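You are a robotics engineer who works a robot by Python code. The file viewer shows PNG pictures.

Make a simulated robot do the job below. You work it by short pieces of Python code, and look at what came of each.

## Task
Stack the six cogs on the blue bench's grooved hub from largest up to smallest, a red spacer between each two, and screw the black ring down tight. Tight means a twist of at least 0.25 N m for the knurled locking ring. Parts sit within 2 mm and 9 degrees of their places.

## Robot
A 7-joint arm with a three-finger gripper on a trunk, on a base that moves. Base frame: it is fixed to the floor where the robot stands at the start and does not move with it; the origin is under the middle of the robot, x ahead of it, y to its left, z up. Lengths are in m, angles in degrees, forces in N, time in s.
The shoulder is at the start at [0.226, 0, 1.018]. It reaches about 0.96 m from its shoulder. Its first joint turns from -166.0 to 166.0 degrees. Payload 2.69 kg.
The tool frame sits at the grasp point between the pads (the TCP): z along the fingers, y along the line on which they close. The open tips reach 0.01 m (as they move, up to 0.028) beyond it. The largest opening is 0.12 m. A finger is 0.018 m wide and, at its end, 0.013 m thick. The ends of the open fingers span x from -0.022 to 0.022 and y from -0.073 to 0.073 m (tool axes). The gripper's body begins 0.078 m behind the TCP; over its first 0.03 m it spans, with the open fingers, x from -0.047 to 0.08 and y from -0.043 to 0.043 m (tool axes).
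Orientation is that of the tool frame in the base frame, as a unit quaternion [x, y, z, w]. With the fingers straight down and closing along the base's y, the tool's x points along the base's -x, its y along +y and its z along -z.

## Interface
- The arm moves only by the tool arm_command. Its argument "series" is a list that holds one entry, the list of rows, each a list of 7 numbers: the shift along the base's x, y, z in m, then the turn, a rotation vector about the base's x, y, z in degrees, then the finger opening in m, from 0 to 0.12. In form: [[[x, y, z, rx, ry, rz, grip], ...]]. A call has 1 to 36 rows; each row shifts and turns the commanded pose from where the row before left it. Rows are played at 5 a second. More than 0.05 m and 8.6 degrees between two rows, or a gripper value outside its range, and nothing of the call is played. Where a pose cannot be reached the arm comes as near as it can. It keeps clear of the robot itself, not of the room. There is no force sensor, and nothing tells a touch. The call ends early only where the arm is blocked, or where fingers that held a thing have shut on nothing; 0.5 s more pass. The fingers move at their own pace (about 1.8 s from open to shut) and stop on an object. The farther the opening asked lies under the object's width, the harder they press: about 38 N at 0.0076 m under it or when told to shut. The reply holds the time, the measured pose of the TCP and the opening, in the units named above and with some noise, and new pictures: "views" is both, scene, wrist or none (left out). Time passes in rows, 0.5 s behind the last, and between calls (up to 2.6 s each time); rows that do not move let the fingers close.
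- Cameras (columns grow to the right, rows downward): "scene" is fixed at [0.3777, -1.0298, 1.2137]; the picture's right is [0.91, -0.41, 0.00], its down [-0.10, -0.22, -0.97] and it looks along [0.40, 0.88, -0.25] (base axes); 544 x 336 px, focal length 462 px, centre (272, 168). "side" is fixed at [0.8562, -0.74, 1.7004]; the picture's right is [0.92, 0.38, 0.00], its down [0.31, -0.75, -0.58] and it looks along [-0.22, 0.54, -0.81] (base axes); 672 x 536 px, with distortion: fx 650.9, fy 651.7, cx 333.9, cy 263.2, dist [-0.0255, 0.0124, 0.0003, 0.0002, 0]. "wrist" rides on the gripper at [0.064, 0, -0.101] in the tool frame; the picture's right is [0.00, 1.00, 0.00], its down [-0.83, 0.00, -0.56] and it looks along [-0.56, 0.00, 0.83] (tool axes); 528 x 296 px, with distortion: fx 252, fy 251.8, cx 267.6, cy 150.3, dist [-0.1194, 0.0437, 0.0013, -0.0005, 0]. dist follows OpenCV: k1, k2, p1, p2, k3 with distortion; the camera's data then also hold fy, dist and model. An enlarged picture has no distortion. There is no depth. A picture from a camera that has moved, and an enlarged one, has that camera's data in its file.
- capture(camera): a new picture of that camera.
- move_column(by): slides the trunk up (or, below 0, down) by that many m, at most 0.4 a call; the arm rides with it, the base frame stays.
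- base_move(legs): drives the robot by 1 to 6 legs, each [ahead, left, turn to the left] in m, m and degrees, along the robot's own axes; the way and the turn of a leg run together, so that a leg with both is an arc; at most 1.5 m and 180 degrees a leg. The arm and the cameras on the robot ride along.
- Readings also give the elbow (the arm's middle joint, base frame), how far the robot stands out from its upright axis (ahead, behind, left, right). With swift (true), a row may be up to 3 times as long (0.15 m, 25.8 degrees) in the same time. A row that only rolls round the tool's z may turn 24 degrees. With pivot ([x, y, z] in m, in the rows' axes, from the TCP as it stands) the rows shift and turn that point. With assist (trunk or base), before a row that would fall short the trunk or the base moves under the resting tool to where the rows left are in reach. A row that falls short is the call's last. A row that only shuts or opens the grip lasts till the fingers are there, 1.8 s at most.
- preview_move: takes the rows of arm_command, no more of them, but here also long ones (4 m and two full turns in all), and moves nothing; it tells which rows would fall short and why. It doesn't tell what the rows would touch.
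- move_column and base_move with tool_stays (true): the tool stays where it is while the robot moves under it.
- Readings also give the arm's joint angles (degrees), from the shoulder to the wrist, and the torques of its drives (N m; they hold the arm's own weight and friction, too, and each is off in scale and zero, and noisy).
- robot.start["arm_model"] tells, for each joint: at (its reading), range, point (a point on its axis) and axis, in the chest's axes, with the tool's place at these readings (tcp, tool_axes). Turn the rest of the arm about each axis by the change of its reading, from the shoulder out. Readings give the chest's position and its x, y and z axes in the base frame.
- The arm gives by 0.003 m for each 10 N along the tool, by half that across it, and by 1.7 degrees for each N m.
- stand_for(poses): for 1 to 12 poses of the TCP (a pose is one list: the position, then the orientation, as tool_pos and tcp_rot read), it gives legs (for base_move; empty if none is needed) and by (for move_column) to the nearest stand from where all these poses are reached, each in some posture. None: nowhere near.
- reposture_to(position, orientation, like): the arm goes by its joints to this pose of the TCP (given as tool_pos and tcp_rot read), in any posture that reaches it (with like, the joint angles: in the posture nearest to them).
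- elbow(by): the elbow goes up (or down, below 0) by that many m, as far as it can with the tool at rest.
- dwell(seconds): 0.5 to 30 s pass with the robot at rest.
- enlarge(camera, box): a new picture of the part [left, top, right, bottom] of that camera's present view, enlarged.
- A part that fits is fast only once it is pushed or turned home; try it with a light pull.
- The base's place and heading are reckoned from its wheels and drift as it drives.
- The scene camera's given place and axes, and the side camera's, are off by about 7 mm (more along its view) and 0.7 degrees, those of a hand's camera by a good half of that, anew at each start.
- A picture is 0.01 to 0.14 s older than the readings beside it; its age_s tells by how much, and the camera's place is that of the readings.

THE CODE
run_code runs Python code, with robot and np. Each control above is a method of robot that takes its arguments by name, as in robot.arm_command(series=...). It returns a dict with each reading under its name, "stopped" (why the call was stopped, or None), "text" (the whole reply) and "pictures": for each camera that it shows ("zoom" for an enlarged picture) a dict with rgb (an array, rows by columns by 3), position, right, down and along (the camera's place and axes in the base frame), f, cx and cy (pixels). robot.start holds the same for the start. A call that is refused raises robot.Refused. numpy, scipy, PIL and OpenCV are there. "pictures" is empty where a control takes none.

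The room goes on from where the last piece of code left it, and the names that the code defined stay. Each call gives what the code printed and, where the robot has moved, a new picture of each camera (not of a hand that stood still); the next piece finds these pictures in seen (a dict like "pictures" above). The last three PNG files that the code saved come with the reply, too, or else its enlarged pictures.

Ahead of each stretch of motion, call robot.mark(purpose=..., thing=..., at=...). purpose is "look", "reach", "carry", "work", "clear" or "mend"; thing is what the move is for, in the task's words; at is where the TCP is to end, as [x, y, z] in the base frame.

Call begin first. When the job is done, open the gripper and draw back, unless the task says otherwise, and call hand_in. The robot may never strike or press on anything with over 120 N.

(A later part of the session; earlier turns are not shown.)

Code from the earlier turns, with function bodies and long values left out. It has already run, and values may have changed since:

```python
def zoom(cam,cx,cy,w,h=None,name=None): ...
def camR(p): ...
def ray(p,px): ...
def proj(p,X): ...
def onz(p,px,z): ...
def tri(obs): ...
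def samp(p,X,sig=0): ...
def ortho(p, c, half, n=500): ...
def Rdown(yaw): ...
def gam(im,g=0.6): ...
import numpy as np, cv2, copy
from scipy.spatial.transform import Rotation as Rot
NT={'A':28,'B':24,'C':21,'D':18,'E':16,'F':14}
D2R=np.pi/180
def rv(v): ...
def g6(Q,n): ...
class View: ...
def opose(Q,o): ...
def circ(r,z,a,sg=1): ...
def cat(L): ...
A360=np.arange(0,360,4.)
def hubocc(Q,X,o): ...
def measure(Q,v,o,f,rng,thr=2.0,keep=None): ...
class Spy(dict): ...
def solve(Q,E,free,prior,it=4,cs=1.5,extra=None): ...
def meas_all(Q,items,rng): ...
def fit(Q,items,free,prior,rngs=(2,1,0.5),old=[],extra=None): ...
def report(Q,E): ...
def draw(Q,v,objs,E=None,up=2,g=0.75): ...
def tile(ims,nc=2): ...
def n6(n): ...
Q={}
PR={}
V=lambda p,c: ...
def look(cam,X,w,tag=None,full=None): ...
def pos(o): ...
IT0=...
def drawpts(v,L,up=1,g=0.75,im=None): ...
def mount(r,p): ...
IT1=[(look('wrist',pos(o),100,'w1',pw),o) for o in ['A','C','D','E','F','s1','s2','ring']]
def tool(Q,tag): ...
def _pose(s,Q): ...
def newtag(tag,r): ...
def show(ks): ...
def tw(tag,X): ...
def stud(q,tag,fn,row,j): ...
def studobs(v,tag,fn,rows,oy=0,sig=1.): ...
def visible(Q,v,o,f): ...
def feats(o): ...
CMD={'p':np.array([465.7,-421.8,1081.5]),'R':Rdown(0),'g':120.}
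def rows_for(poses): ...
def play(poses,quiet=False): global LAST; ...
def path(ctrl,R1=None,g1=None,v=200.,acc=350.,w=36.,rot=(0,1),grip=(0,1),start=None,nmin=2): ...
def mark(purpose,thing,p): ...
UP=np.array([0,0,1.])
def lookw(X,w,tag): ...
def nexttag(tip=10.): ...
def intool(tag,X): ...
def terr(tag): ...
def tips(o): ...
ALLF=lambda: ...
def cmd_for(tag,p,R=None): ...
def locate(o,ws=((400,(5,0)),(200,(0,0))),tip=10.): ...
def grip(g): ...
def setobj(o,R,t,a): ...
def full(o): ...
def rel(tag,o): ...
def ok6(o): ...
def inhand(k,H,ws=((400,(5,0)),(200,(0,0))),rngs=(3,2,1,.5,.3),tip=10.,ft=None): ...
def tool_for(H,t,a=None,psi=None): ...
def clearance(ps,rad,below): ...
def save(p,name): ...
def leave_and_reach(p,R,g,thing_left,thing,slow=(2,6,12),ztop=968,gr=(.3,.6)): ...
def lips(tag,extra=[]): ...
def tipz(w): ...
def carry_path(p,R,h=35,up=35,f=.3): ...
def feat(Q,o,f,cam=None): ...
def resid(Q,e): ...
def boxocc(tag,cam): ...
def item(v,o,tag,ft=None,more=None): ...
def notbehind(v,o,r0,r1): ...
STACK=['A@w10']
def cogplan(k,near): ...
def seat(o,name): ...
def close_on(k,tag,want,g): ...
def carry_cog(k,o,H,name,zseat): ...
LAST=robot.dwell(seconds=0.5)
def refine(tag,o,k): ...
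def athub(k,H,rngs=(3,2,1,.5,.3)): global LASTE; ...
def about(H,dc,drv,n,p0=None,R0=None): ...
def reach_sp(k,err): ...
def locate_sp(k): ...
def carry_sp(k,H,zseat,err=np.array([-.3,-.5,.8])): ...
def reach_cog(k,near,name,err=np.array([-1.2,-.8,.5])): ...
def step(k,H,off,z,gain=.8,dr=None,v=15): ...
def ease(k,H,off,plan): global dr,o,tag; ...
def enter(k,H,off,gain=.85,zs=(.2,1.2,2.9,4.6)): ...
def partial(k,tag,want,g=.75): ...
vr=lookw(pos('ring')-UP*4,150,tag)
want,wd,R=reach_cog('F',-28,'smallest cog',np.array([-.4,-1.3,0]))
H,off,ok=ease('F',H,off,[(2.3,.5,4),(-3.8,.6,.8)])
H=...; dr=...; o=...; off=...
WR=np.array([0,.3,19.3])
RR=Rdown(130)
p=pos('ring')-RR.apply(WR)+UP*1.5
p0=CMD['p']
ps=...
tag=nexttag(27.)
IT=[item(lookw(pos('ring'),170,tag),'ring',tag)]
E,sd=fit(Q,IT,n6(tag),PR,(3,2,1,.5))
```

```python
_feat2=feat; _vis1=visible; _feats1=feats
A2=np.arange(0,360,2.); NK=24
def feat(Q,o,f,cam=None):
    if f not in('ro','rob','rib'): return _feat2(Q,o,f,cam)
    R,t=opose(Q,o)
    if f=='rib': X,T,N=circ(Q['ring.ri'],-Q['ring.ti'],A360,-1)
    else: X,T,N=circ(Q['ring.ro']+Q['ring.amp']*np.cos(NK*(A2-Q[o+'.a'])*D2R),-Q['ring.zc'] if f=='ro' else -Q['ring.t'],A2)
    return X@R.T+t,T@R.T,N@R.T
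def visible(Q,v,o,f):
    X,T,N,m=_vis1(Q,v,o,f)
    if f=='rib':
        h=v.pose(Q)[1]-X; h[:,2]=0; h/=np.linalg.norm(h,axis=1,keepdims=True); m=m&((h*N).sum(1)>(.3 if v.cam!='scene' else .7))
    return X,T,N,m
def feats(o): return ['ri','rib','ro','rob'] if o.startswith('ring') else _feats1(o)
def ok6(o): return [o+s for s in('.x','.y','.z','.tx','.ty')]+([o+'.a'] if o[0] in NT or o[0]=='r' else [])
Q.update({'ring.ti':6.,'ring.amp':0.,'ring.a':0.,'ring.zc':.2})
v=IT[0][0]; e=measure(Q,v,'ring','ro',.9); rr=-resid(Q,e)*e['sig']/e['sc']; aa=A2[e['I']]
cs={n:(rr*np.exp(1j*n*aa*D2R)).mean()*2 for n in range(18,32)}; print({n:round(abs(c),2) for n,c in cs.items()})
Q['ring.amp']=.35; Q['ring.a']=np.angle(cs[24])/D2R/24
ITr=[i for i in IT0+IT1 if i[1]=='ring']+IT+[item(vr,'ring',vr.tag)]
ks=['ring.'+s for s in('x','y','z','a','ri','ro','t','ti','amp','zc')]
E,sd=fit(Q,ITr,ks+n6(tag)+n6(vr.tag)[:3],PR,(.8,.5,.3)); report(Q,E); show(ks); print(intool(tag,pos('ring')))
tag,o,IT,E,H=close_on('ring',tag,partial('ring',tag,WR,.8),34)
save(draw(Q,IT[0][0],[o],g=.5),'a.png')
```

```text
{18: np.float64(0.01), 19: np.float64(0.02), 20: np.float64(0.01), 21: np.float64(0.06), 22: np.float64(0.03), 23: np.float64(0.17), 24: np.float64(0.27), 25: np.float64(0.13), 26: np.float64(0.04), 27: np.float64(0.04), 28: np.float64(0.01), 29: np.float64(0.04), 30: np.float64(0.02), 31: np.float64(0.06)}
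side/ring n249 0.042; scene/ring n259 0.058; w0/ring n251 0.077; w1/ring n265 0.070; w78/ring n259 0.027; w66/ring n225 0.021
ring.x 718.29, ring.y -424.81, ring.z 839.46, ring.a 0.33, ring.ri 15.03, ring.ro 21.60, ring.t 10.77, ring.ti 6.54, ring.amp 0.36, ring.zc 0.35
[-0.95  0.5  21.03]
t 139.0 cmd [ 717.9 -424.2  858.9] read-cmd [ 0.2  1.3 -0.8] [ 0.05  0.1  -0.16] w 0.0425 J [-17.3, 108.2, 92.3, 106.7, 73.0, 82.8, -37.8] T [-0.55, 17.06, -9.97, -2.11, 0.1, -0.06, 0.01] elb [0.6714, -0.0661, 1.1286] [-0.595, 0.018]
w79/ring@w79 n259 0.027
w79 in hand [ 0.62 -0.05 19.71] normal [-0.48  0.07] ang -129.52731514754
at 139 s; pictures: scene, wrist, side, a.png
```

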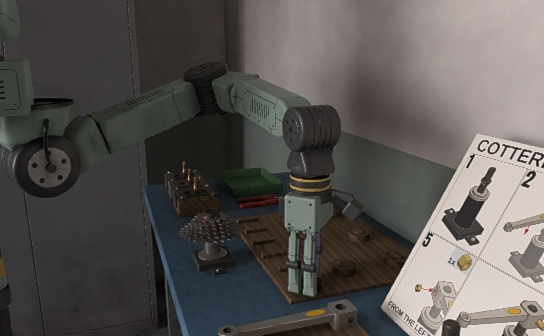

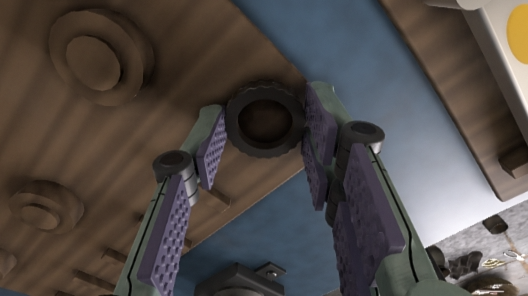

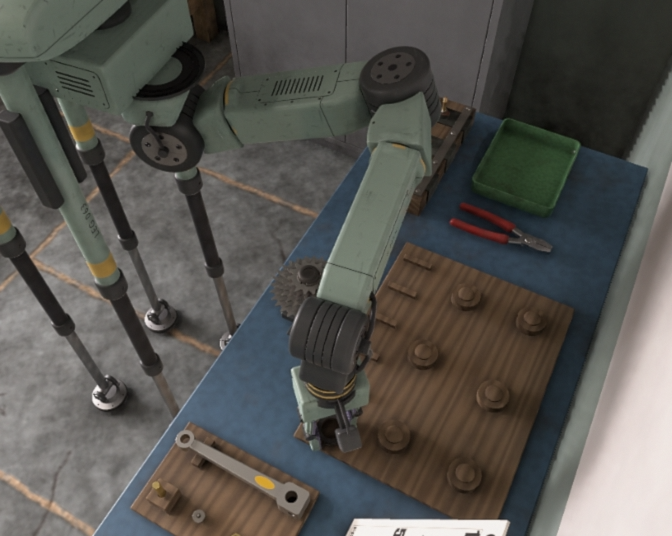

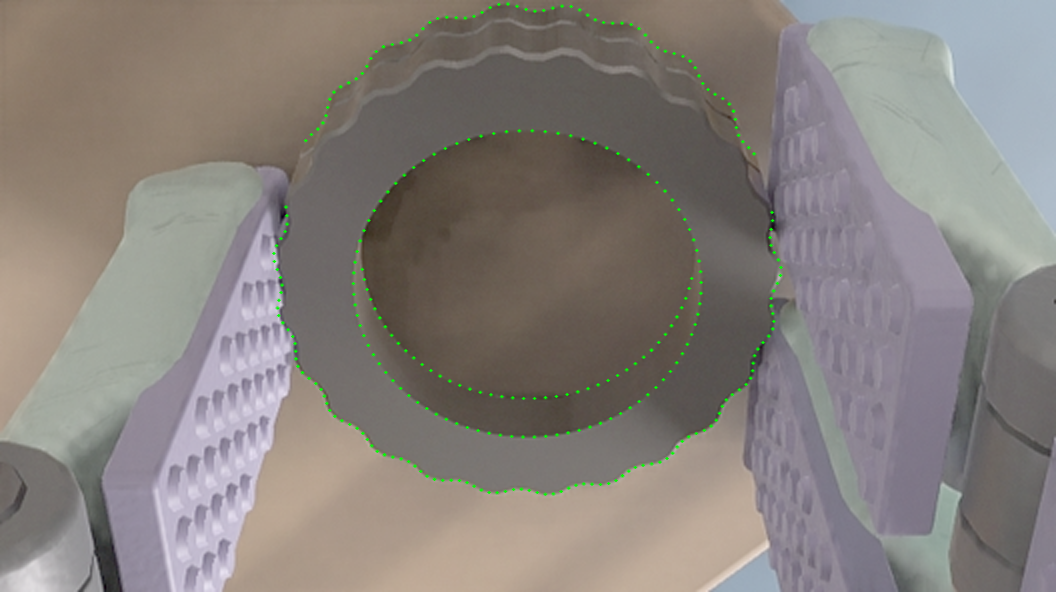

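```python
PSI=240.
p,R=tool_for(H,pos('hub')+UP*11.5,psi=PSI); R=Rdown(PSI); p=pos('hub')+UP*11.5-R.apply(H[1])-np.array([-.4,-.8,.2]); p0=CMD['p']; zt=p[2]+25
ps=path([p0+UP*50,np.r_[p0[:2]*.85+p[:2]*.15,zt],np.r_[p[:2],zt],p+UP*10,p],R,v=130,acc=220,w=42,rot=(.03,.97))
print(len(ps),clearance(ps,30,31),robot.preview_move(series=[rows_for(ps)])['text'])
mark('carry','black ring',p-UP*6); play(ps)
def atring(H,rngs=(1.5,1,.5,.3)):
    tag,o,IT,E,H=inhand('ring',H,((180,(2,0)),),rngs)
    IT=[item(i[0],o,tag) for i in IT]
    ITs=[item(look('side',pos(o),100),o,tag),item(look('scene',pos(o)-UP*5,70),o,tag)]
    pr={f'{tag}.{i}':(0,1.5 if i<3 else .2) for i in range(6)}
    v=lookw(pos(STACK[0]),330,tag); ref=[item(v,STACK[0],tag,['teeth'],lambda X:notbehind(v,o,0,27)(X)&notbehind(v,STACK[1],0,53)(X))]
    v2=IT[-1][0]; ref.append(item(v2,'hub',tag,['rec'],notbehind(v2,o,14,27)))
    best=None; Q0=dict(Q)
    for mode in (0,1):
        Q.update(Q0)
        if mode==0:
            fit(Q,ITs,ok6(o)[:3],{},(3,2,1)); R,p=tool(Q,tag); d=pos(o)-(p+R@H[1])
            for i in range(3): Q[f'{tag}.{i}']+=d[i]
        else:
            fit(Q,ref,n6(tag),pr,(3,2,1.5,1,.5)); R,p=tool(Q,tag); setobj(o,R@H[0],p+R@H[1],0)
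        E,sd=fit(Q,IT+ITs+ref,ok6(o)+n6(tag),pr,(1,.5,.3))
        sc=sum((abs(resid(Q,e))<1).sum() for e in E)
        if best is None or sc>best[0]: best=(sc,dict(Q),E)
    Q.update(best[1]); E=best[2]; report(Q,E); H=rel(tag,o); off=pos(o)-pos('hub')
    print('OFF',off,'tilt %.2f %.2f'%(Q[o+'.tx'],Q[o+'.ty']),'knurl world %.2f hand %.2f'%(Q[o+'.a']%15,np.arctan2(H[0][1,0],-H[0][0,0])/D2R%15),'err',terr(tag),'H',H[1])
    save(tile([draw(Q,i[0],[o] if i[0].cam=='wrist' else [],up=1,g=.6) for i in ITs+IT[-1:]],3),'a.png')
    return tag,o,H,off,np.array([Q[o+'.tx'],Q[o+'.ty'],0])
tag,o,H,off,dr=atring(H)
```

```text
18 21.9 every row is in reach
t 142.9 cmd [ 609.5 -249.3  952.7] read-cmd [ 0.5  1.2 -0.6] [-0.17  0.3  -0.16] w 0.0425 J [-52.4, 110.4, 65.7, 134.6, 58.4, 91.6, -147.0] T [-1.26, 11.24, -7.92, -4.01, 0.23, -0.1, 0.07] elb [0.5627, 0.1092, 1.1586] [-0.595, 0.018]
w80/ring@w80 n280 0.032
w80 in hand [ 0.57 -0.06 19.78] normal [-0.09 -0.11] ang -129.3136211956928
w80/ring@w80 n253 0.029; side/ring@w80 n65 0.061; scene/ring@w80 n185 0.088; w80/A@w10 n67 0.112; w80/hub n58 0.063
OFF [ 0.7   0.56 10.79] tilt -0.07 0.42 knurl world 5.08 hand 5.52 err (array([ 0.45, -0.11, -0.41]), array([-0.22,  0.38, -0.44])) H [ 0.57 -0.05 19.79]
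at 143 s; pictures: scene, wrist, side, a.png
```

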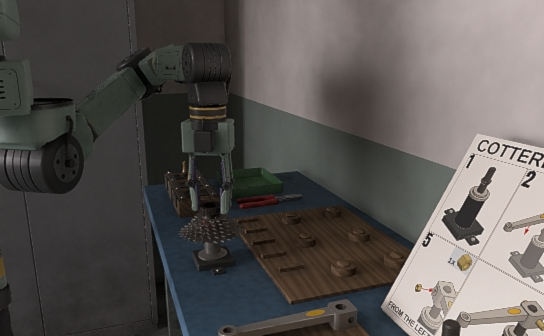

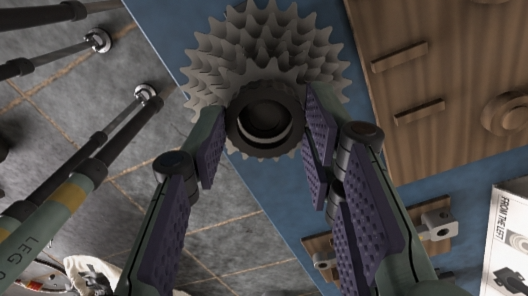

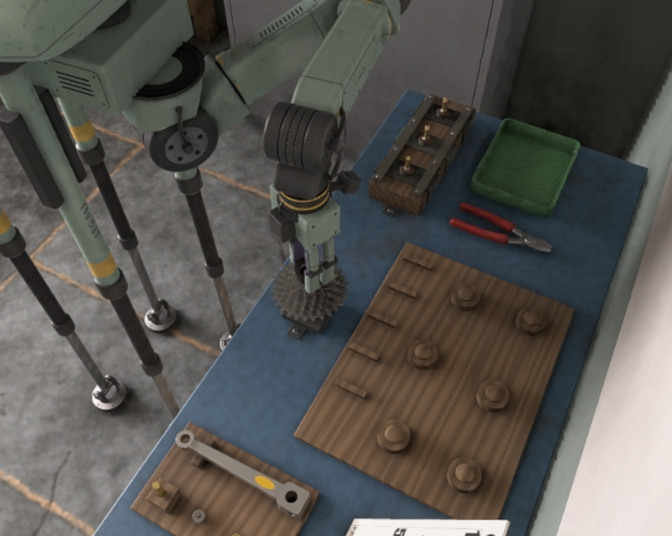

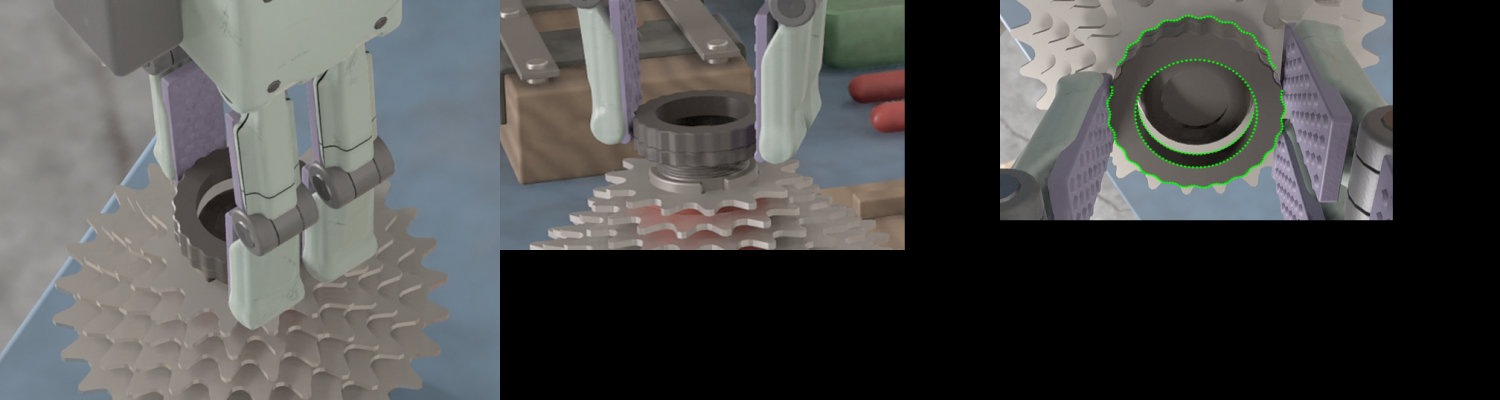

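```python
def rstep(H,off,gain,zs):
    p=CMD['p']-np.r_[gain*off[:2],0]
    play([(p-UP*z,CMD['R'],CMD['g']) for z in zs]); return atring(H)
tag,o,H,off,dr=rstep(H,off,.6,(.8,2.6,3.9))
if np.linalg.norm(off[:2])<.9: tag,o,H,off,dr=rstep(H,off,.6,(0,1,2.5,3.6))
```

```text
t 143.9 cmd [ 609.1 -249.7  948.8] read-cmd [ 0.6  0.2 -0.8] [-0.17  0.3  -0.25] w 0.0425 J [-52.3, 110.3, 66.3, 134.9, 58.9, 91.2, -147.2] T [-0.78, 10.95, -7.54, -3.91, 0.18, -0.1, 0.03] elb [0.5635, 0.1086, 1.158] [-0.595, 0.018]
w81/ring@w81 n278 0.031
w81 in hand [ 0.58 -0.07 19.79] normal [-0.12 -0.11] ang -129.3170287466343
w81/ring@w81 n262 0.029; side/ring@w81 n70 0.078; scene/ring@w81 n184 0.085; w81/A@w10 n68 0.111; w81/hub n70 0.066
OFF [ 0.32 -0.32  6.84] tilt 0.05 0.38 knurl world 5.11 hand 5.64 err (array([ 0.51, -0.71, -0.46]), array([-0.13,  0.41, -0.52])) H [ 0.58 -0.06 19.8 ]
t 144.8 cmd [ 608.9 -249.5  945.2] read-cmd [ 0.  -0.3  0.5] [-0.17  0.3  -0.25] w 0.0425 J [-52.4, 110.2, 66.5, 135.2, 59.1, 91.0, -147.2] T [-1.33, 10.85, -6.29, -4.11, 0.57, 0.25, 0.08] elb [0.565, 0.1096, 1.1554] [-0.595, 0.018]
w82/ring@w82 n232 0.018
w82 in hand [ 0.53 -0.07 20.12] normal [-0.34 -0.34] ang -129.33953131345228
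w82/ring@w82 n250 0.026; side/ring@w82 n66 0.053; scene/ring@w82 n189 0.084; w82/A@w10 n82 0.098; w82/hub n69 0.033
OFF [-0.02  0.04  4.63] tilt 0.30 -0.09 knurl world 4.99 hand 5.66 err (array([ 0.4 , -0.62,  1.14]), array([ 0.09,  0.47, -0.67])) H [ 0.57 -0.09 20.01]
at 145 s; pictures: scene, wrist, side, a.png
```

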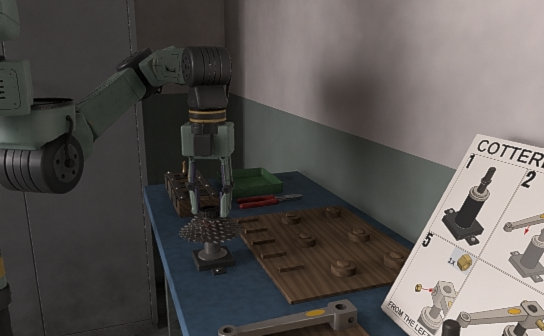

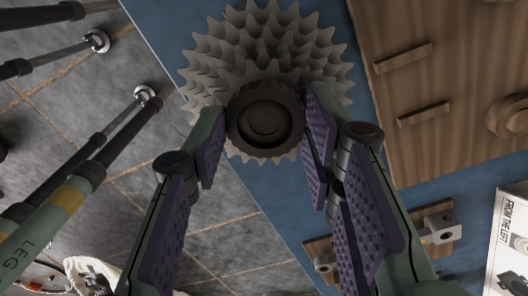

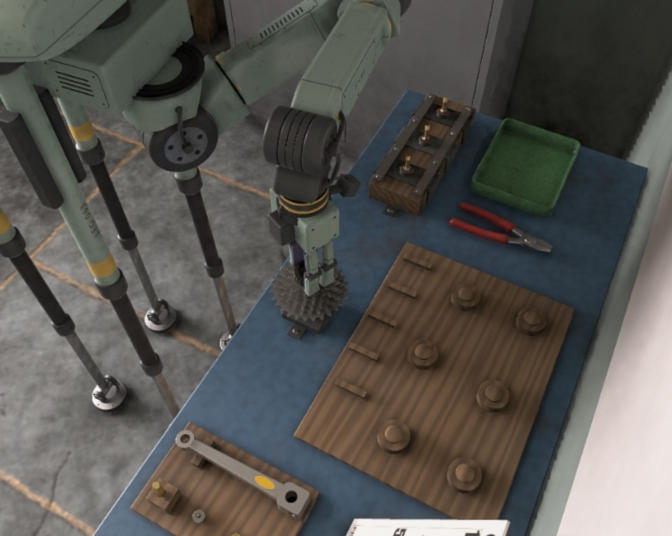

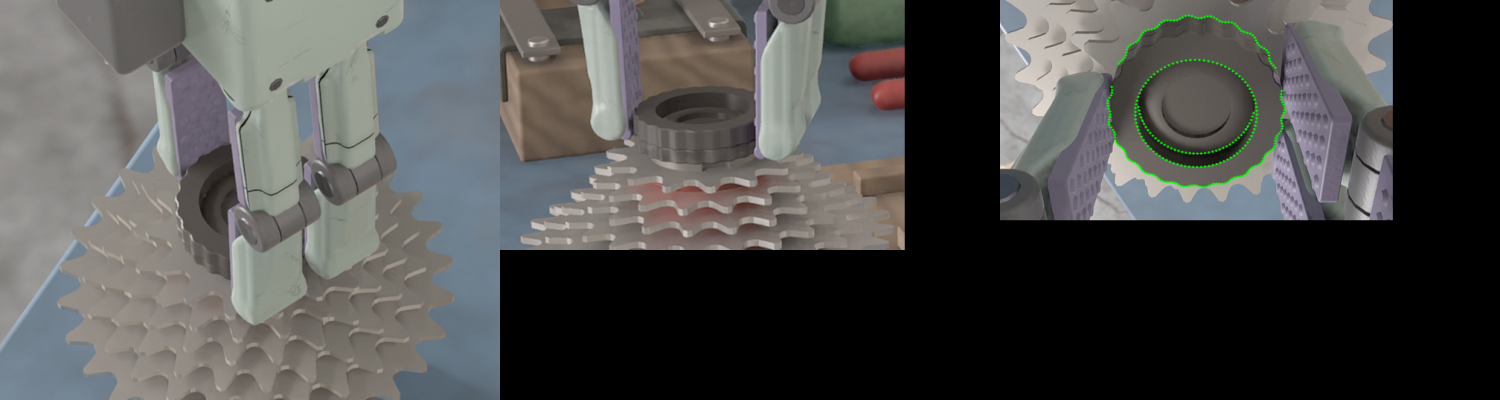

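```python
ps=about(H,[0,0,-.5],[0,0,-119],14)
mark('work','black ring',ps[-1][0]); play(ps); PSI-=119
tag,o,H,off,dr=atring(H)
```

```text
t 148.0 cmd [ 608.7 -248.5  944.7] read-cmd [-0.9 -0.4  1.1] [-0.11 -0.2  -0.08] w 0.0425 J [-48.8, 102.4, 63.7, 135.5, 62.5, 98.6, -32.8] T [0.27, 11.51, -6.17, -2.52, -0.13, -0.14, 0.09] elb [0.5908, 0.1046, 1.1112] [-0.595, 0.018]
w83/ring@w83 n226 0.022
w83 in hand [ 0.57 -0.08 20.12] normal [-0.02 -0.18] ang -129.40985837397264
w83/ring@w83 n237 0.040; side/ring@w83 n174 0.041; scene/ring@w83 n81 0.079; w83/A@w10 n83 0.066; w83/hub n70 0.076
OFF [-0.12  0.1   4.24] tilt 0.15 -0.33 knurl world 6.06 hand 5.75 err (array([ 0.22, -0.56,  1.32]), array([ 0.09,  0.01, -0.68])) H [ 0.54 -0.04 20.09]
at 148 s; pictures: scene, wrist, side, a.png
```

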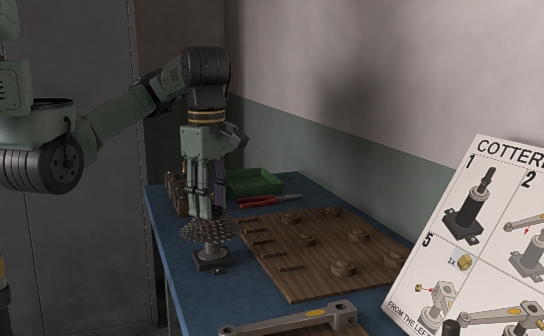

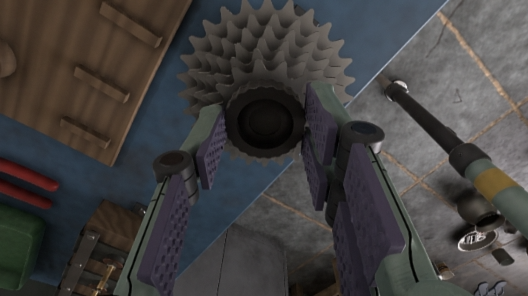

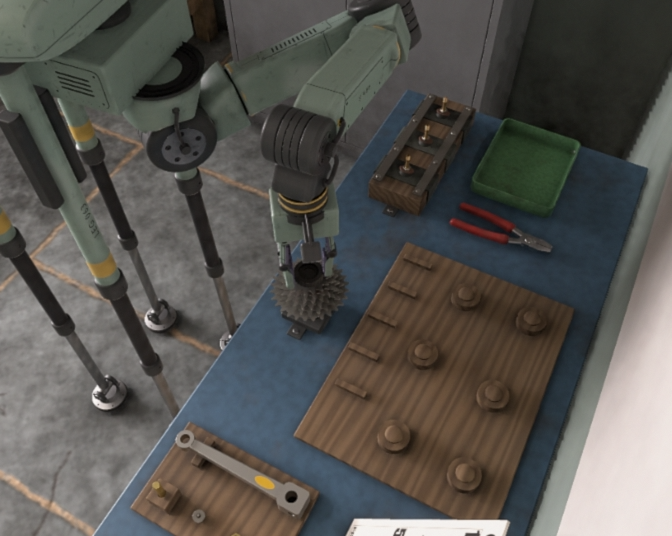

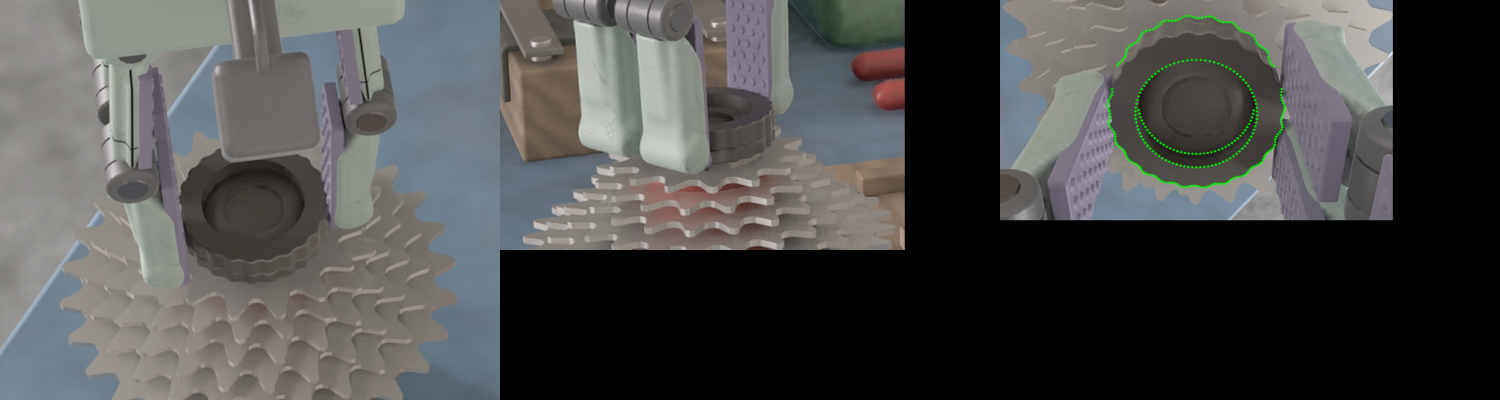

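```python
def roll(deg,piv=None,rate=22.,pre=[],post=[]):
    """roll about the vertical through piv (tool frame); pre and post: lists of (shift, grip) rows"""
    global LAST,PSI
    n=int(np.ceil(abs(deg)/rate+1)); w=np.ones(n); 
    if n>2: w[0]=w[-1]=.5
    a=deg*w/w.sum(); rows=[]; g=CMD['g']; p=CMD['p'].copy()
    for d,g in pre: rows.append([*map(float,np.array(d)/1000),0,0,0,g/1000]); p=p+d
    rows+=[[0,0,0,0,0,float(x),g/1000] for x in a]
    for d,g in post: rows.append([*map(float,np.array(d)/1000),0,0,0,g/1000]); p=p+d
    R=Rot.from_rotvec([0,0,deg],degrees=True)*CMD['R']; kw={}
    if piv is not None:
        pv=CMD['R'].apply([piv[0],piv[1],0]); kw['pivot']=[float(x)/1000 for x in pv]; p=p+pv-R.apply([piv[0],piv[1],0])
    r=robot.arm_command(series=[rows],**kw); LAST=r; CMD.update(p=p,R=R,g=g); PSI+=deg
    print('t',r['clock'],'psi',PSI,'cmd',CMD['p'].round(1),'read-cmd',(np.array(r['tool_pos'])*1000-CMD['p']).round(1),(Rot.from_quat(r['tcp_rot'])*CMD['R'].inv()).as_rotvec(degrees=True).round(2),'w',r['gripper_width'],'J',r['joint angles'],'T',r['joint torques'])
    if r['stopped']: print(r['text']); raise RuntimeError('stopped')
roll(-190,H[1],rate=19)
tag,o,H,off,dr=atring(H)
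```

```text
t 150.7 psi -69.0 cmd [ 609.3 -249.4  944.7] read-cmd [-0.2 -1.   1.7] [-0.09  0.06 -0.48] w 0.0425 J [-46.3, 97.9, 62.3, 135.3, 64.1, 103.0, 155.3] T [-0.3, 12.14, -6.58, -1.91, -0.58, 0.27, 0.09]
w84/ring@w84 n262 0.022
w84 in hand [ 0.55 -0.07 20.1 ] normal [-0.16 -0.16] ang -129.44336821280157
w84/ring@w84 n219 0.024; side/ring@w84 n189 0.036; scene/ring@w84 n149 0.091; w84/A@w10 n86 0.091; w84/hub n77 0.037
OFF [-0.07  0.04  3.73] tilt 0.29 -0.21 knurl world 10.96 hand 5.72 err (array([ 0.4 , -0.58,  0.9 ]), array([ 0.  ,  0.28, -0.76])) H [ 0.54 -0.1  20.18]
at 151 s; pictures: scene, wrist, side, a.png
```

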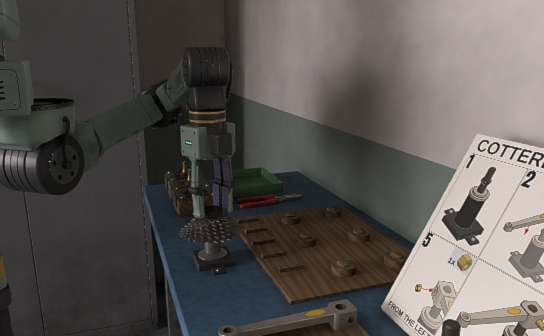

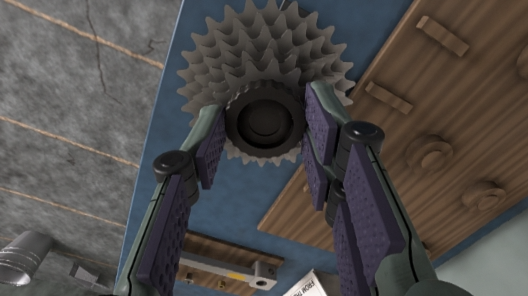

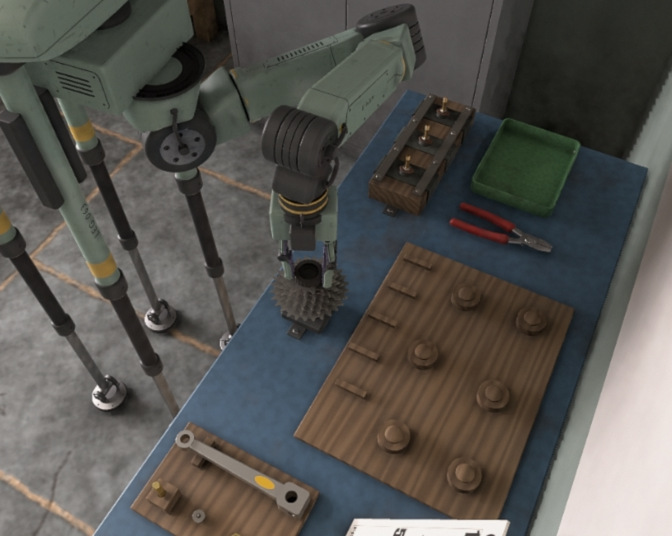

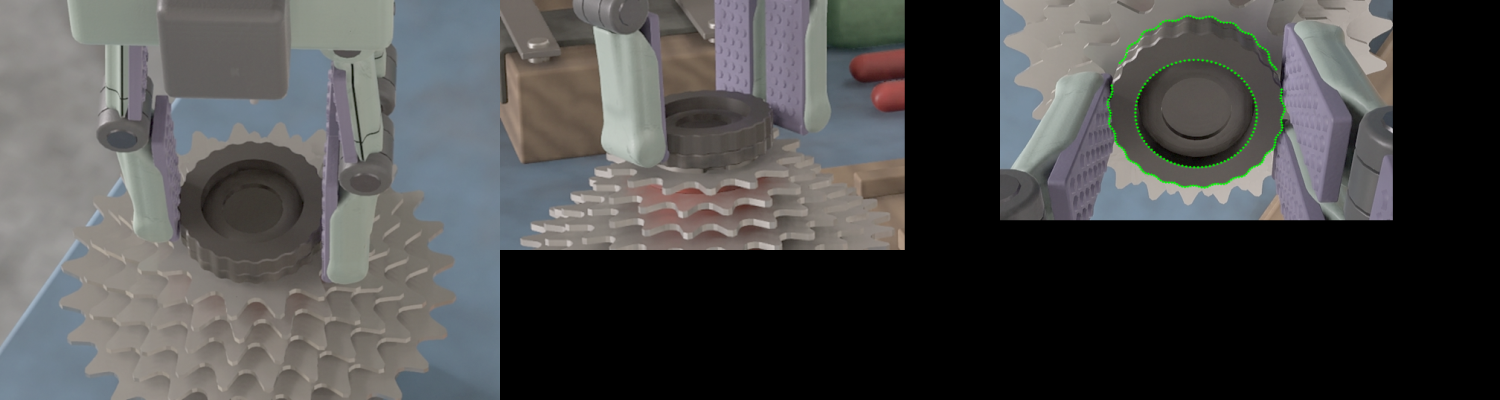

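```python
AX=pos('hub')[:2]-np.array([.2,-.55])
def rewind(deg,zring):
    d=np.r_[AX,Q['hub.z']+zring+19.4]-CMD['p']
    mark('reach','black ring',CMD['p']+d)
    roll(deg,None,23.5,pre=[(np.zeros(3),54.)],post=[(d,54.),(np.zeros(3),34.)])
def regripH(o):
    R=Rot.from_quat(LAST['tcp_rot']).as_matrix(); return R.T@rv([0,0,Q[o+'.a']]),np.array([0,0,19.4])
rewind(312,off[2])
tag,o,H,off,dr=atring(regripH(o),(2,1.5,1,.5,.3)); print(LAST['elbow'])
```

```text
t 155.4 psi 243.0 cmd [ 609.2 -249.   944.9] read-cmd [-1.4 -0.7  0. ] [ 0.06 -0.1  -0.07] w 0.0433 J [-53.1, 112.0, 66.8, 135.5, 58.6, 89.4, -150.0] T [-0.23, 11.26, -7.34, -4.26, 0.06, 0.04, 0.1]
w85/ring@w85 n250 0.019
w85 in hand [ 0.83  0.37 19.68] normal [-0.12  0.03] ang -81.71433993310696
w85/ring@w85 n232 0.020; side/ring@w85 n53 0.067; scene/ring@w85 n184 0.078; w85/A@w10 n86 0.101; w85/hub n65 0.036
OFF [-0.01  0.04  3.73] tilt 0.38 -0.11 knurl world 10.88 hand 8.26 err (array([-0.5 , -1.16,  0.24]), array([ 0.17,  0.08, -0.38])) H [ 0.85  0.36 19.64]
[0.5579, 0.1055, 1.1662]
at 155 s; pictures: scene, wrist, side, a.png
```

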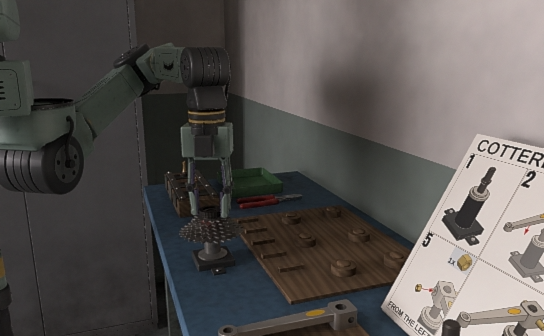

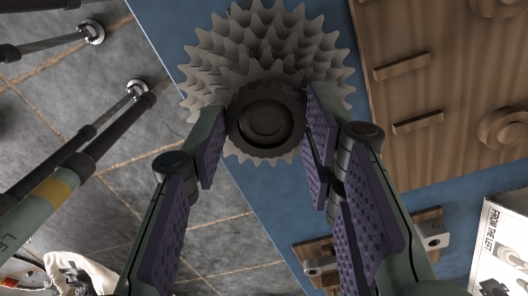

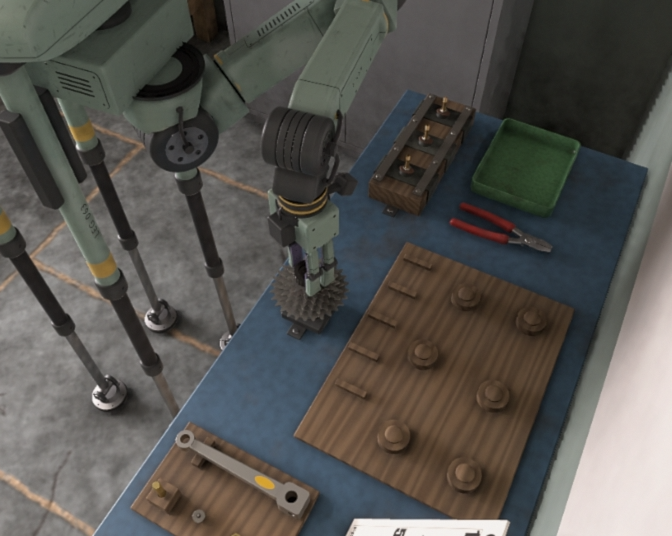

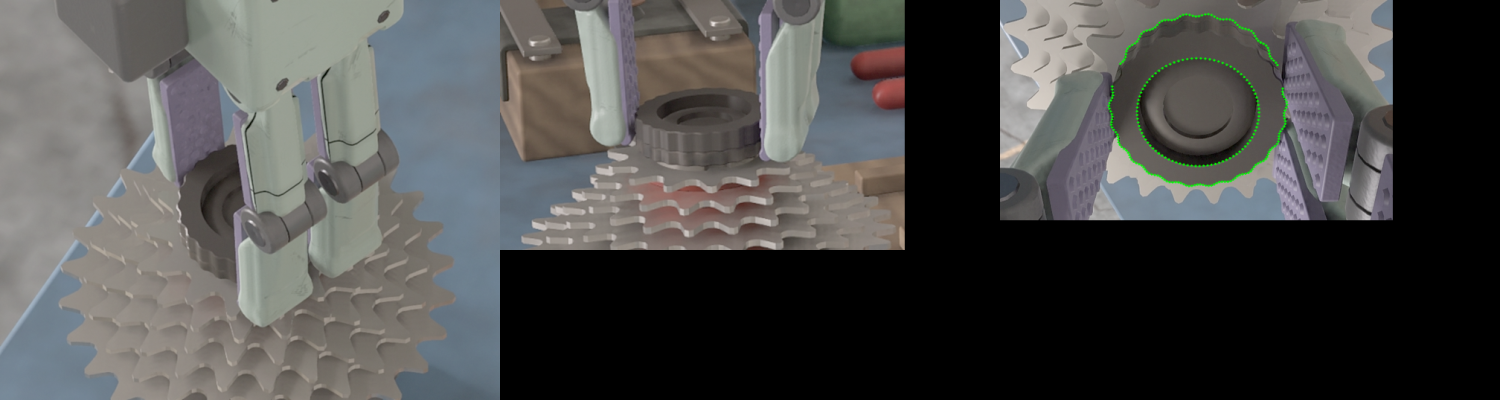

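```python
def stroke(deg,H,dz=.9,rate=21):
    d=np.r_[AX-(CMD['p']+CMD['R'].apply(H[1]))[:2],-dz]
    mark('work','black ring',CMD['p']+d); roll(-deg,H[1],rate,pre=[(d,CMD['g'])])
z0=off[2]; stroke(314,H); tag,o,H,off,dr=atring(H); print('sank',z0-off[2])
assert .6<z0-off[2]<1.2
rewind(316,off[2]); tag,o,H,off,dr=atring(regripH(o),(2,1.5,1,.5,.3))
```

```text
t 159.3 psi -71.0 cmd [ 609.1 -249.9  944. ] read-cmd [-0.   0.3 -0.4] [-0.16 -0.03  0.12] w 0.0433 J [-47.3, 99.8, 63.2, 135.5, 63.7, 100.9, 157.7] T [0.04, 12.27, -7.02, -3.11, 0.04, 0.14, 0.04]
w86/ring@w86 n237 0.018
w86 in hand [ 0.73  0.4  19.8 ] normal [-0.29 -0.15] ang -81.69090916744685
w86/ring@w86 n232 0.030; side/ring@w86 n189 0.036; scene/ring@w86 n149 0.096; w86/A@w10 n86 0.135; w86/hub n82 0.024
OFF [-0.07 -0.02  2.91] tilt 0.24 -0.21 knurl world 11.98 hand 8.48 err (array([ 0.15, -0.41,  0.52]), array([-0.08,  0.24, -0.49])) H [ 0.71  0.37 19.83]
sank 0.8153101180550948
t 164.0 psi 245.0 cmd [ 609.2 -249.   944.1] read-cmd [-0.3 -0.2 -0.9] [-0.07 -0.32  0.25] w 0.0427 J [-53.1, 111.8, 66.9, 135.7, 58.9, 89.3, -152.3] T [-0.53, 11.38, -6.95, -3.12, -0.43, 0.2, 0.06]
w87/ring@w87 n239 0.018
w87 in hand [ 0.41 -0.02 19.36] normal [-0.07  0.1 ] ang -38.011157690415885
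w87/ring@w87 n229 0.021; side/ring@w87 n67 0.034; scene/ring@w87 n177 0.084; w87/A@w10 n85 0.103; w87/hub n71 0.033
OFF [-0.03  0.06  2.94] tilt 0.24 -0.14 knurl world 11.96 hand 7.09 err (array([-0.01, -0.91, -0.03]), array([ 0.1 , -0.13, -0.13])) H [ 0.41 -0.04 19.35]
at 164 s; pictures: scene, wrist, side, a.png
```

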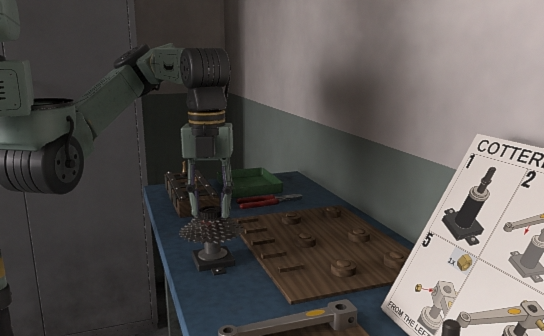

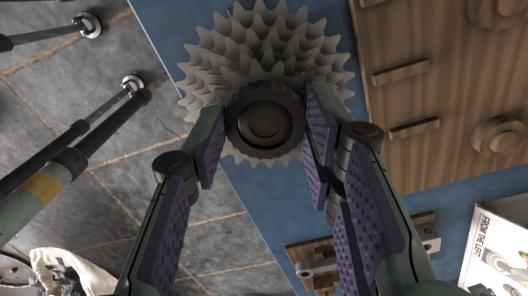

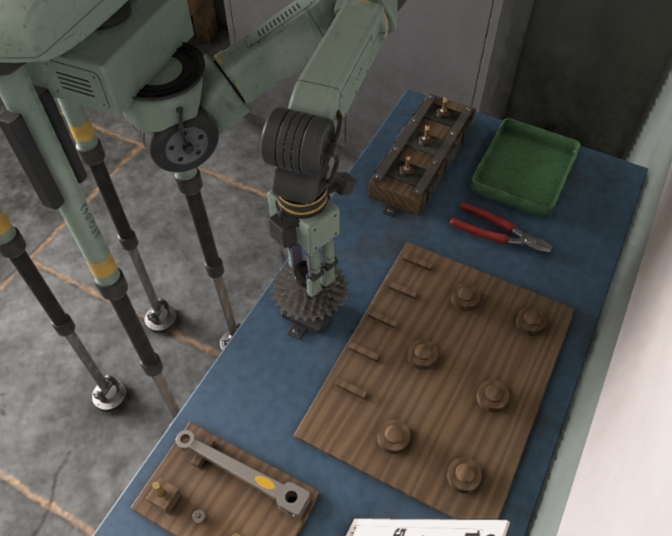

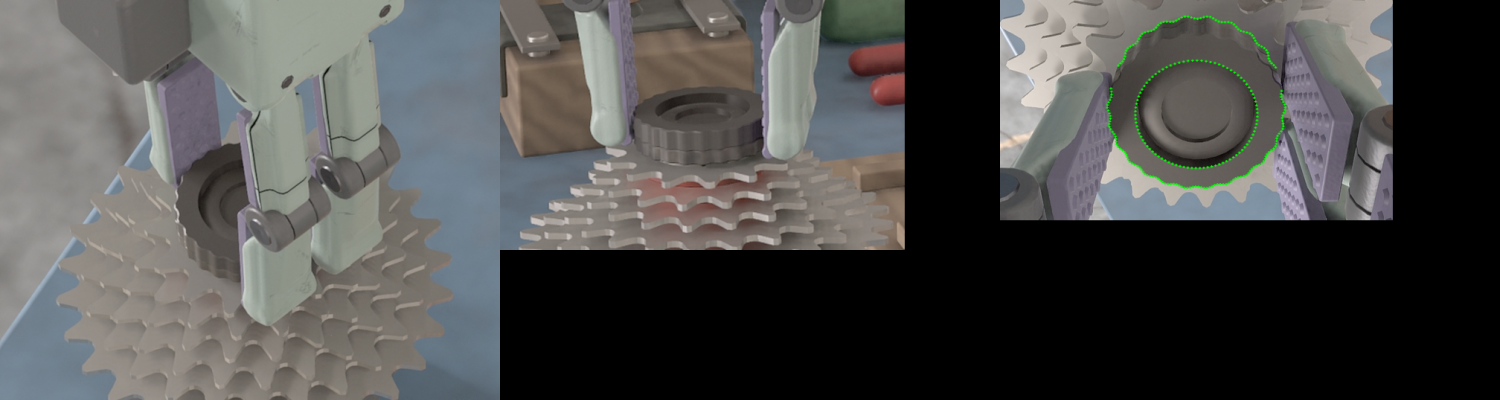

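```python
for i in range(2):
    z0=off[2]; stroke(316,H); tag,o,H,off,dr=atring(H); print('sank',z0-off[2])
    assert .7<z0-off[2]<1.2 and abs(LAST['joint torques'][6])<.25
    rewind(316,off[2]); tag,o,H,off,dr=atring(regripH(o),(2,1.5,1,.5,.3))
save(draw(Q,look('scene',pos(o)-UP*8,45),[],up=2.4,g=.55),'b.png')
```

```text
t 168.0 psi -71.0 cmd [ 609.3 -249.4  943.2] read-cmd [ 0.1  0.2 -0.1] [-0.09  0.07 -0.04] w 0.0427 J [-47.2, 99.3, 63.2, 135.6, 64.0, 101.2, 157.6] T [-0.39, 12.4, -7.99, -2.95, 0.33, 0.24, 0.14]
w88/ring@w88 n232 0.018
w88 in hand [ 0.34 -0.06 19.36] normal [-0.23 -0.12] ang -38.25710379014227
w88/ring@w88 n220 0.028; side/ring@w88 n190 0.027; scene/ring@w88 n140 0.111; w88/A@w10 n88 0.116; w88/hub n82 0.024
OFF [-0.05  0.04  2.02] tilt 0.10 -0.04 knurl world 10.54 hand 7.13 err (array([ 0.28, -0.41, -0.  ]), array([-0.08,  0.34, -0.58])) H [ 0.34 -0.08 19.4 ]
sank 0.9211415003616139
t 173.3 psi 245.0 cmd [ 609.2 -249.   943.2] read-cmd [-1.4  0.6 -0.2] [ 0.12 -0.19  0.25] w 0.0427 J [-52.9, 111.0, 66.7, 135.6, 59.1, 90.1, -152.5] T [-0.87, 11.08, -7.28, -4.13, 0.03, 0.0, 0.04]
w89/ring@w89 n252 0.018
w89 in hand [-0.25  0.54 20.4 ] normal [-0.17  0.01] ang 5.525446026290871
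w89/ring@w89 n221 0.021; side/ring@w89 n67 0.036; scene/ring@w89 n179 0.114; w89/A@w10 n87 0.089; w89/hub n60 0.031
OFF [-0.02  0.06  2.1 ] tilt 0.12 -0.09 knurl world 10.39 hand 5.67 err (array([-0.14, -0.08,  1.12]), array([ 0.12,  0.07, -0.28])) H [-0.26  0.51 20.43]
t 177.5 psi -71.0 cmd [ 608.6 -248.9  942.3] read-cmd [-0.7 -0.8  1.4] [-0.07 -0.09 -0.36] w 0.0427 J [-47.0, 98.8, 62.9, 135.7, 64.1, 101.8, 157.7] T [-1.39, 12.7, -7.59, -3.1, 0.53, 0.87, 0.11]
w90/ring@w90 n237 0.017
w90 in hand [-0.29  0.53 20.46] normal [-0.22  0.03] ang 5.53673574269593
w90/ring@w90 n220 0.028; side/ring@w90 n205 0.043; scene/ring@w90 n162 0.079; w90/A@w10 n85 0.085; w90/hub n82 0.033
OFF [-0.07  0.03  1.11] tilt 0.37 -0.22 knurl world 8.93 hand 5.74 err (array([ 0.16, -0.52,  1.1 ]), array([ 0.13,  0.1 , -0.81])) H [-0.3   0.5  20.51]
sank 0.9892960174453265
t 182.4 psi 245.0 cmd [ 609.2 -249.   942.2] read-cmd [ 1.6  0.5 -0.2] [-0.04 -0.16  0.25] w 0.0424 J [-52.8, 110.1, 66.9, 135.9, 60.0, 90.5, -152.7] T [-0.37, 11.58, -7.34, -3.12, -0.38, 0.01, 0.01]
w91/ring@w91 n247 0.020
w91 in hand [-1.47  0.06 19.09] normal [-0.07  0.07] ang 49.021775420354835
w91/ring@w91 n221 0.021; side/ring@w91 n68 0.068; scene/ring@w91 n161 0.116; w91/A@w10 n87 0.072; w91/hub n58 0.022
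OFF [0.01 0.06 1.13] tilt 0.18 -0.06 knurl world 8.80 hand 4.11 err (array([ 0.82,  0.83, -0.28]), array([ 0.07,  0.05, -0.31])) H [-1.47  0.04 19.1 ]
at 182 s; pictures: scene, wrist, side, a.png, b.png
```

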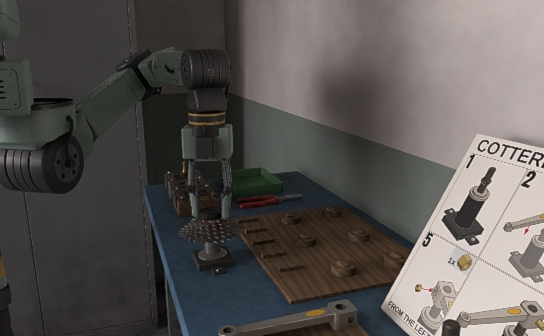

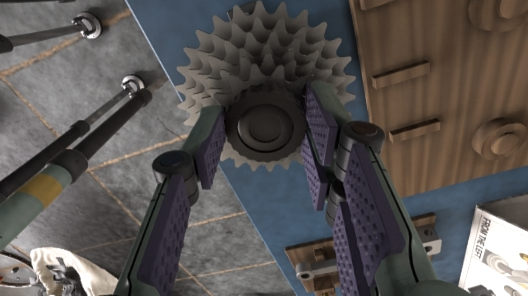

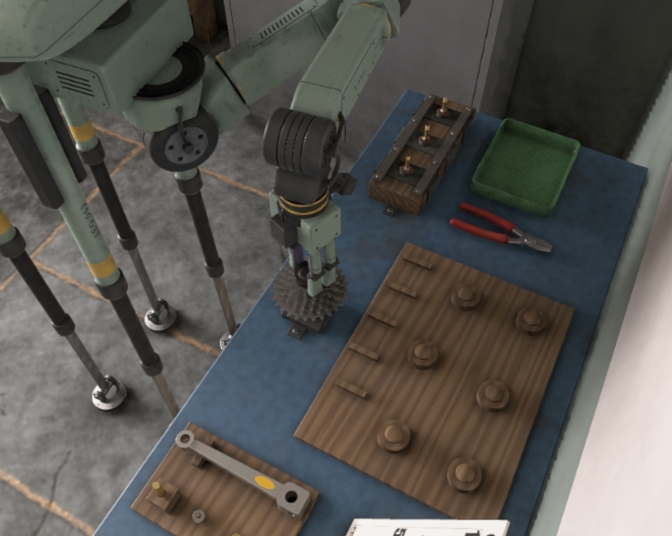

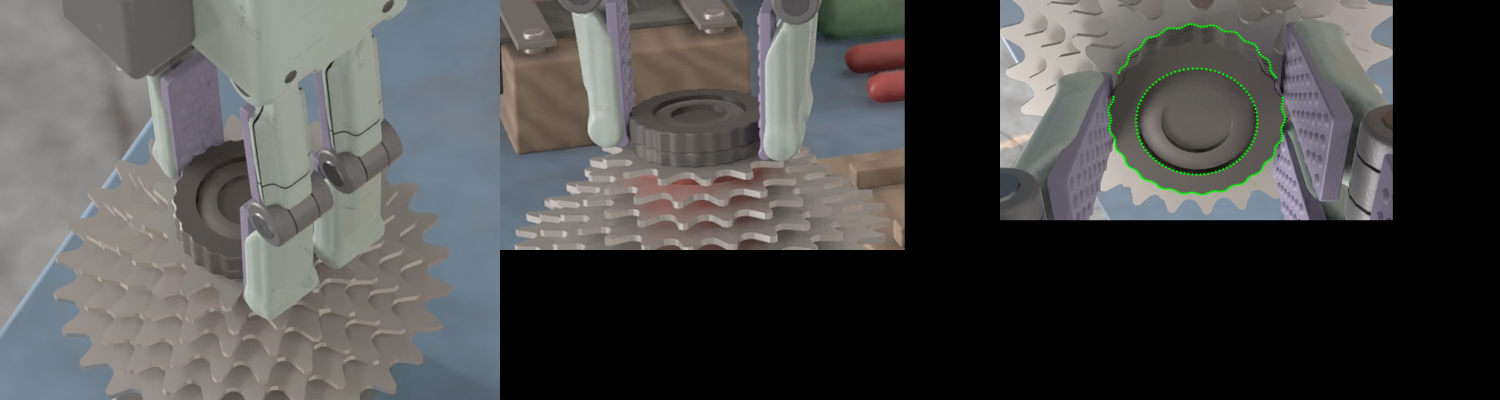

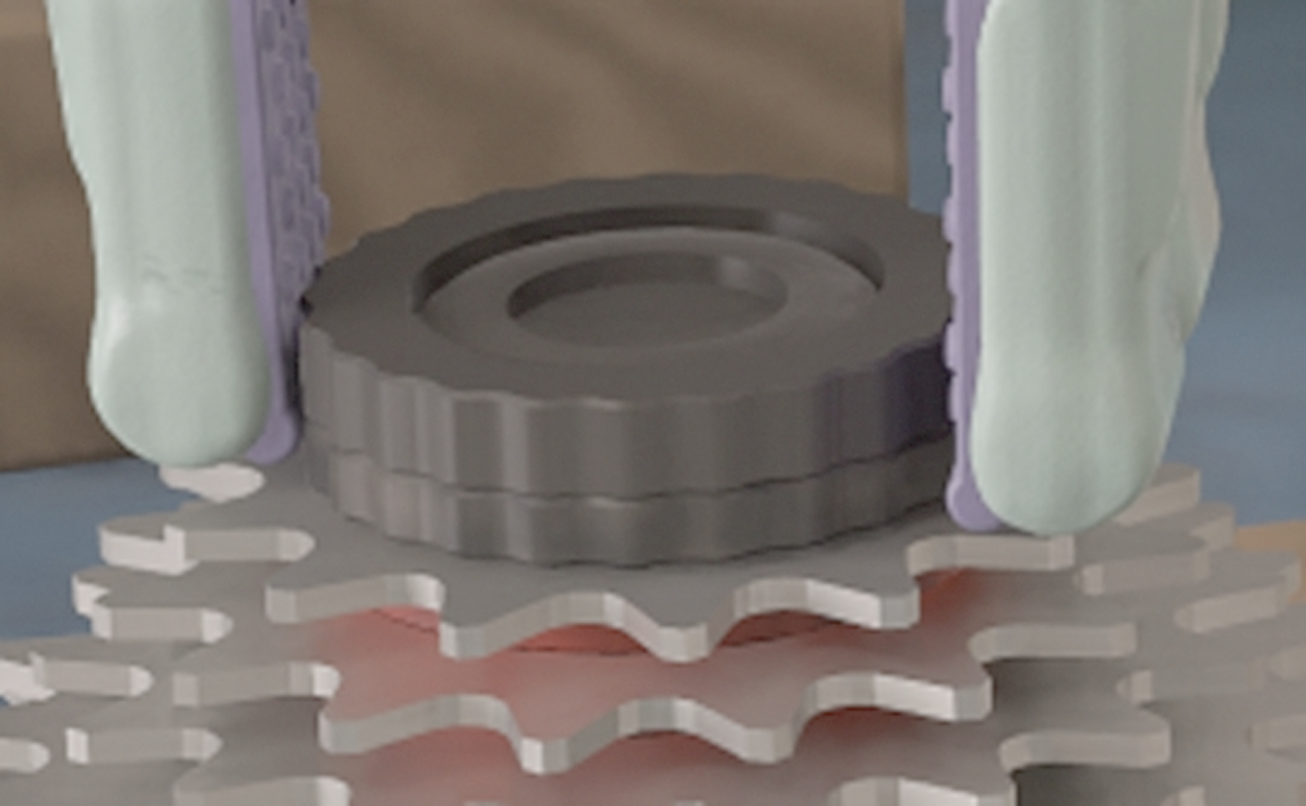

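```python
stroke(150,H,.6,rate=16)
while LAST['joint torques'][6]<.28 and PSI>-50:
    roll(-20,H[1],rate=10)
tag,o,H,off,dr=atring(H)
```

```text
t 185.2 psi 95.0 cmd [ 609.3 -250.5  941.6] read-cmd [-0.   0.2 -0.1] [-0.01  0.16  0.27] w 0.0424 J [-48.5, 102.5, 64.6, 135.5, 62.8, 98.0, -7.1] T [0.25, 11.73, -7.05, -2.45, -0.7, -0.09, 0.09]
t 186.6 psi 75.0 cmd [ 608.8 -250.5  941.6] read-cmd [-0.   0.2 -0.2] [0.09 0.07 0.05] w 0.0424 J [-48.3, 102.1, 64.4, 135.6, 62.9, 98.4, 12.8] T [-0.89, 13.13, -9.24, -3.31, -0.79, 0.24, -0.04]
t 187.7 psi 55.0 cmd [ 608.4 -250.3  941.6] read-cmd [ 0.7 -0.9  0.1] [-0.1  -0.05  0.28] w 0.0424 J [-48.5, 102.2, 64.5, 135.7, 63.0, 98.2, 32.5] T [-0.74, 12.66, -9.36, -2.83, -0.69, 0.37, 0.3]
w92/ring@w92 n243 0.022
w92 in hand [-1.51  0.03 19.  ] normal [-0.26 -0.14] ang 49.00266314876378
w92/ring@w92 n206 0.028; side/ring@w92 n88 0.044; scene/ring@w92 n174 0.055; w92/A@w10 n85 0.073; w92/hub n78 0.064
OFF [-0.09  0.07  0.61] tilt 0.35 -0.12 knurl world 13.92 hand 4.31 err (array([ 0.15, -0.6 , -0.12]), array([ 0.16,  0.22, -0.39])) H [-1.55  0.06 19.18]
at 188 s; pictures: scene, wrist, side, a.png
```

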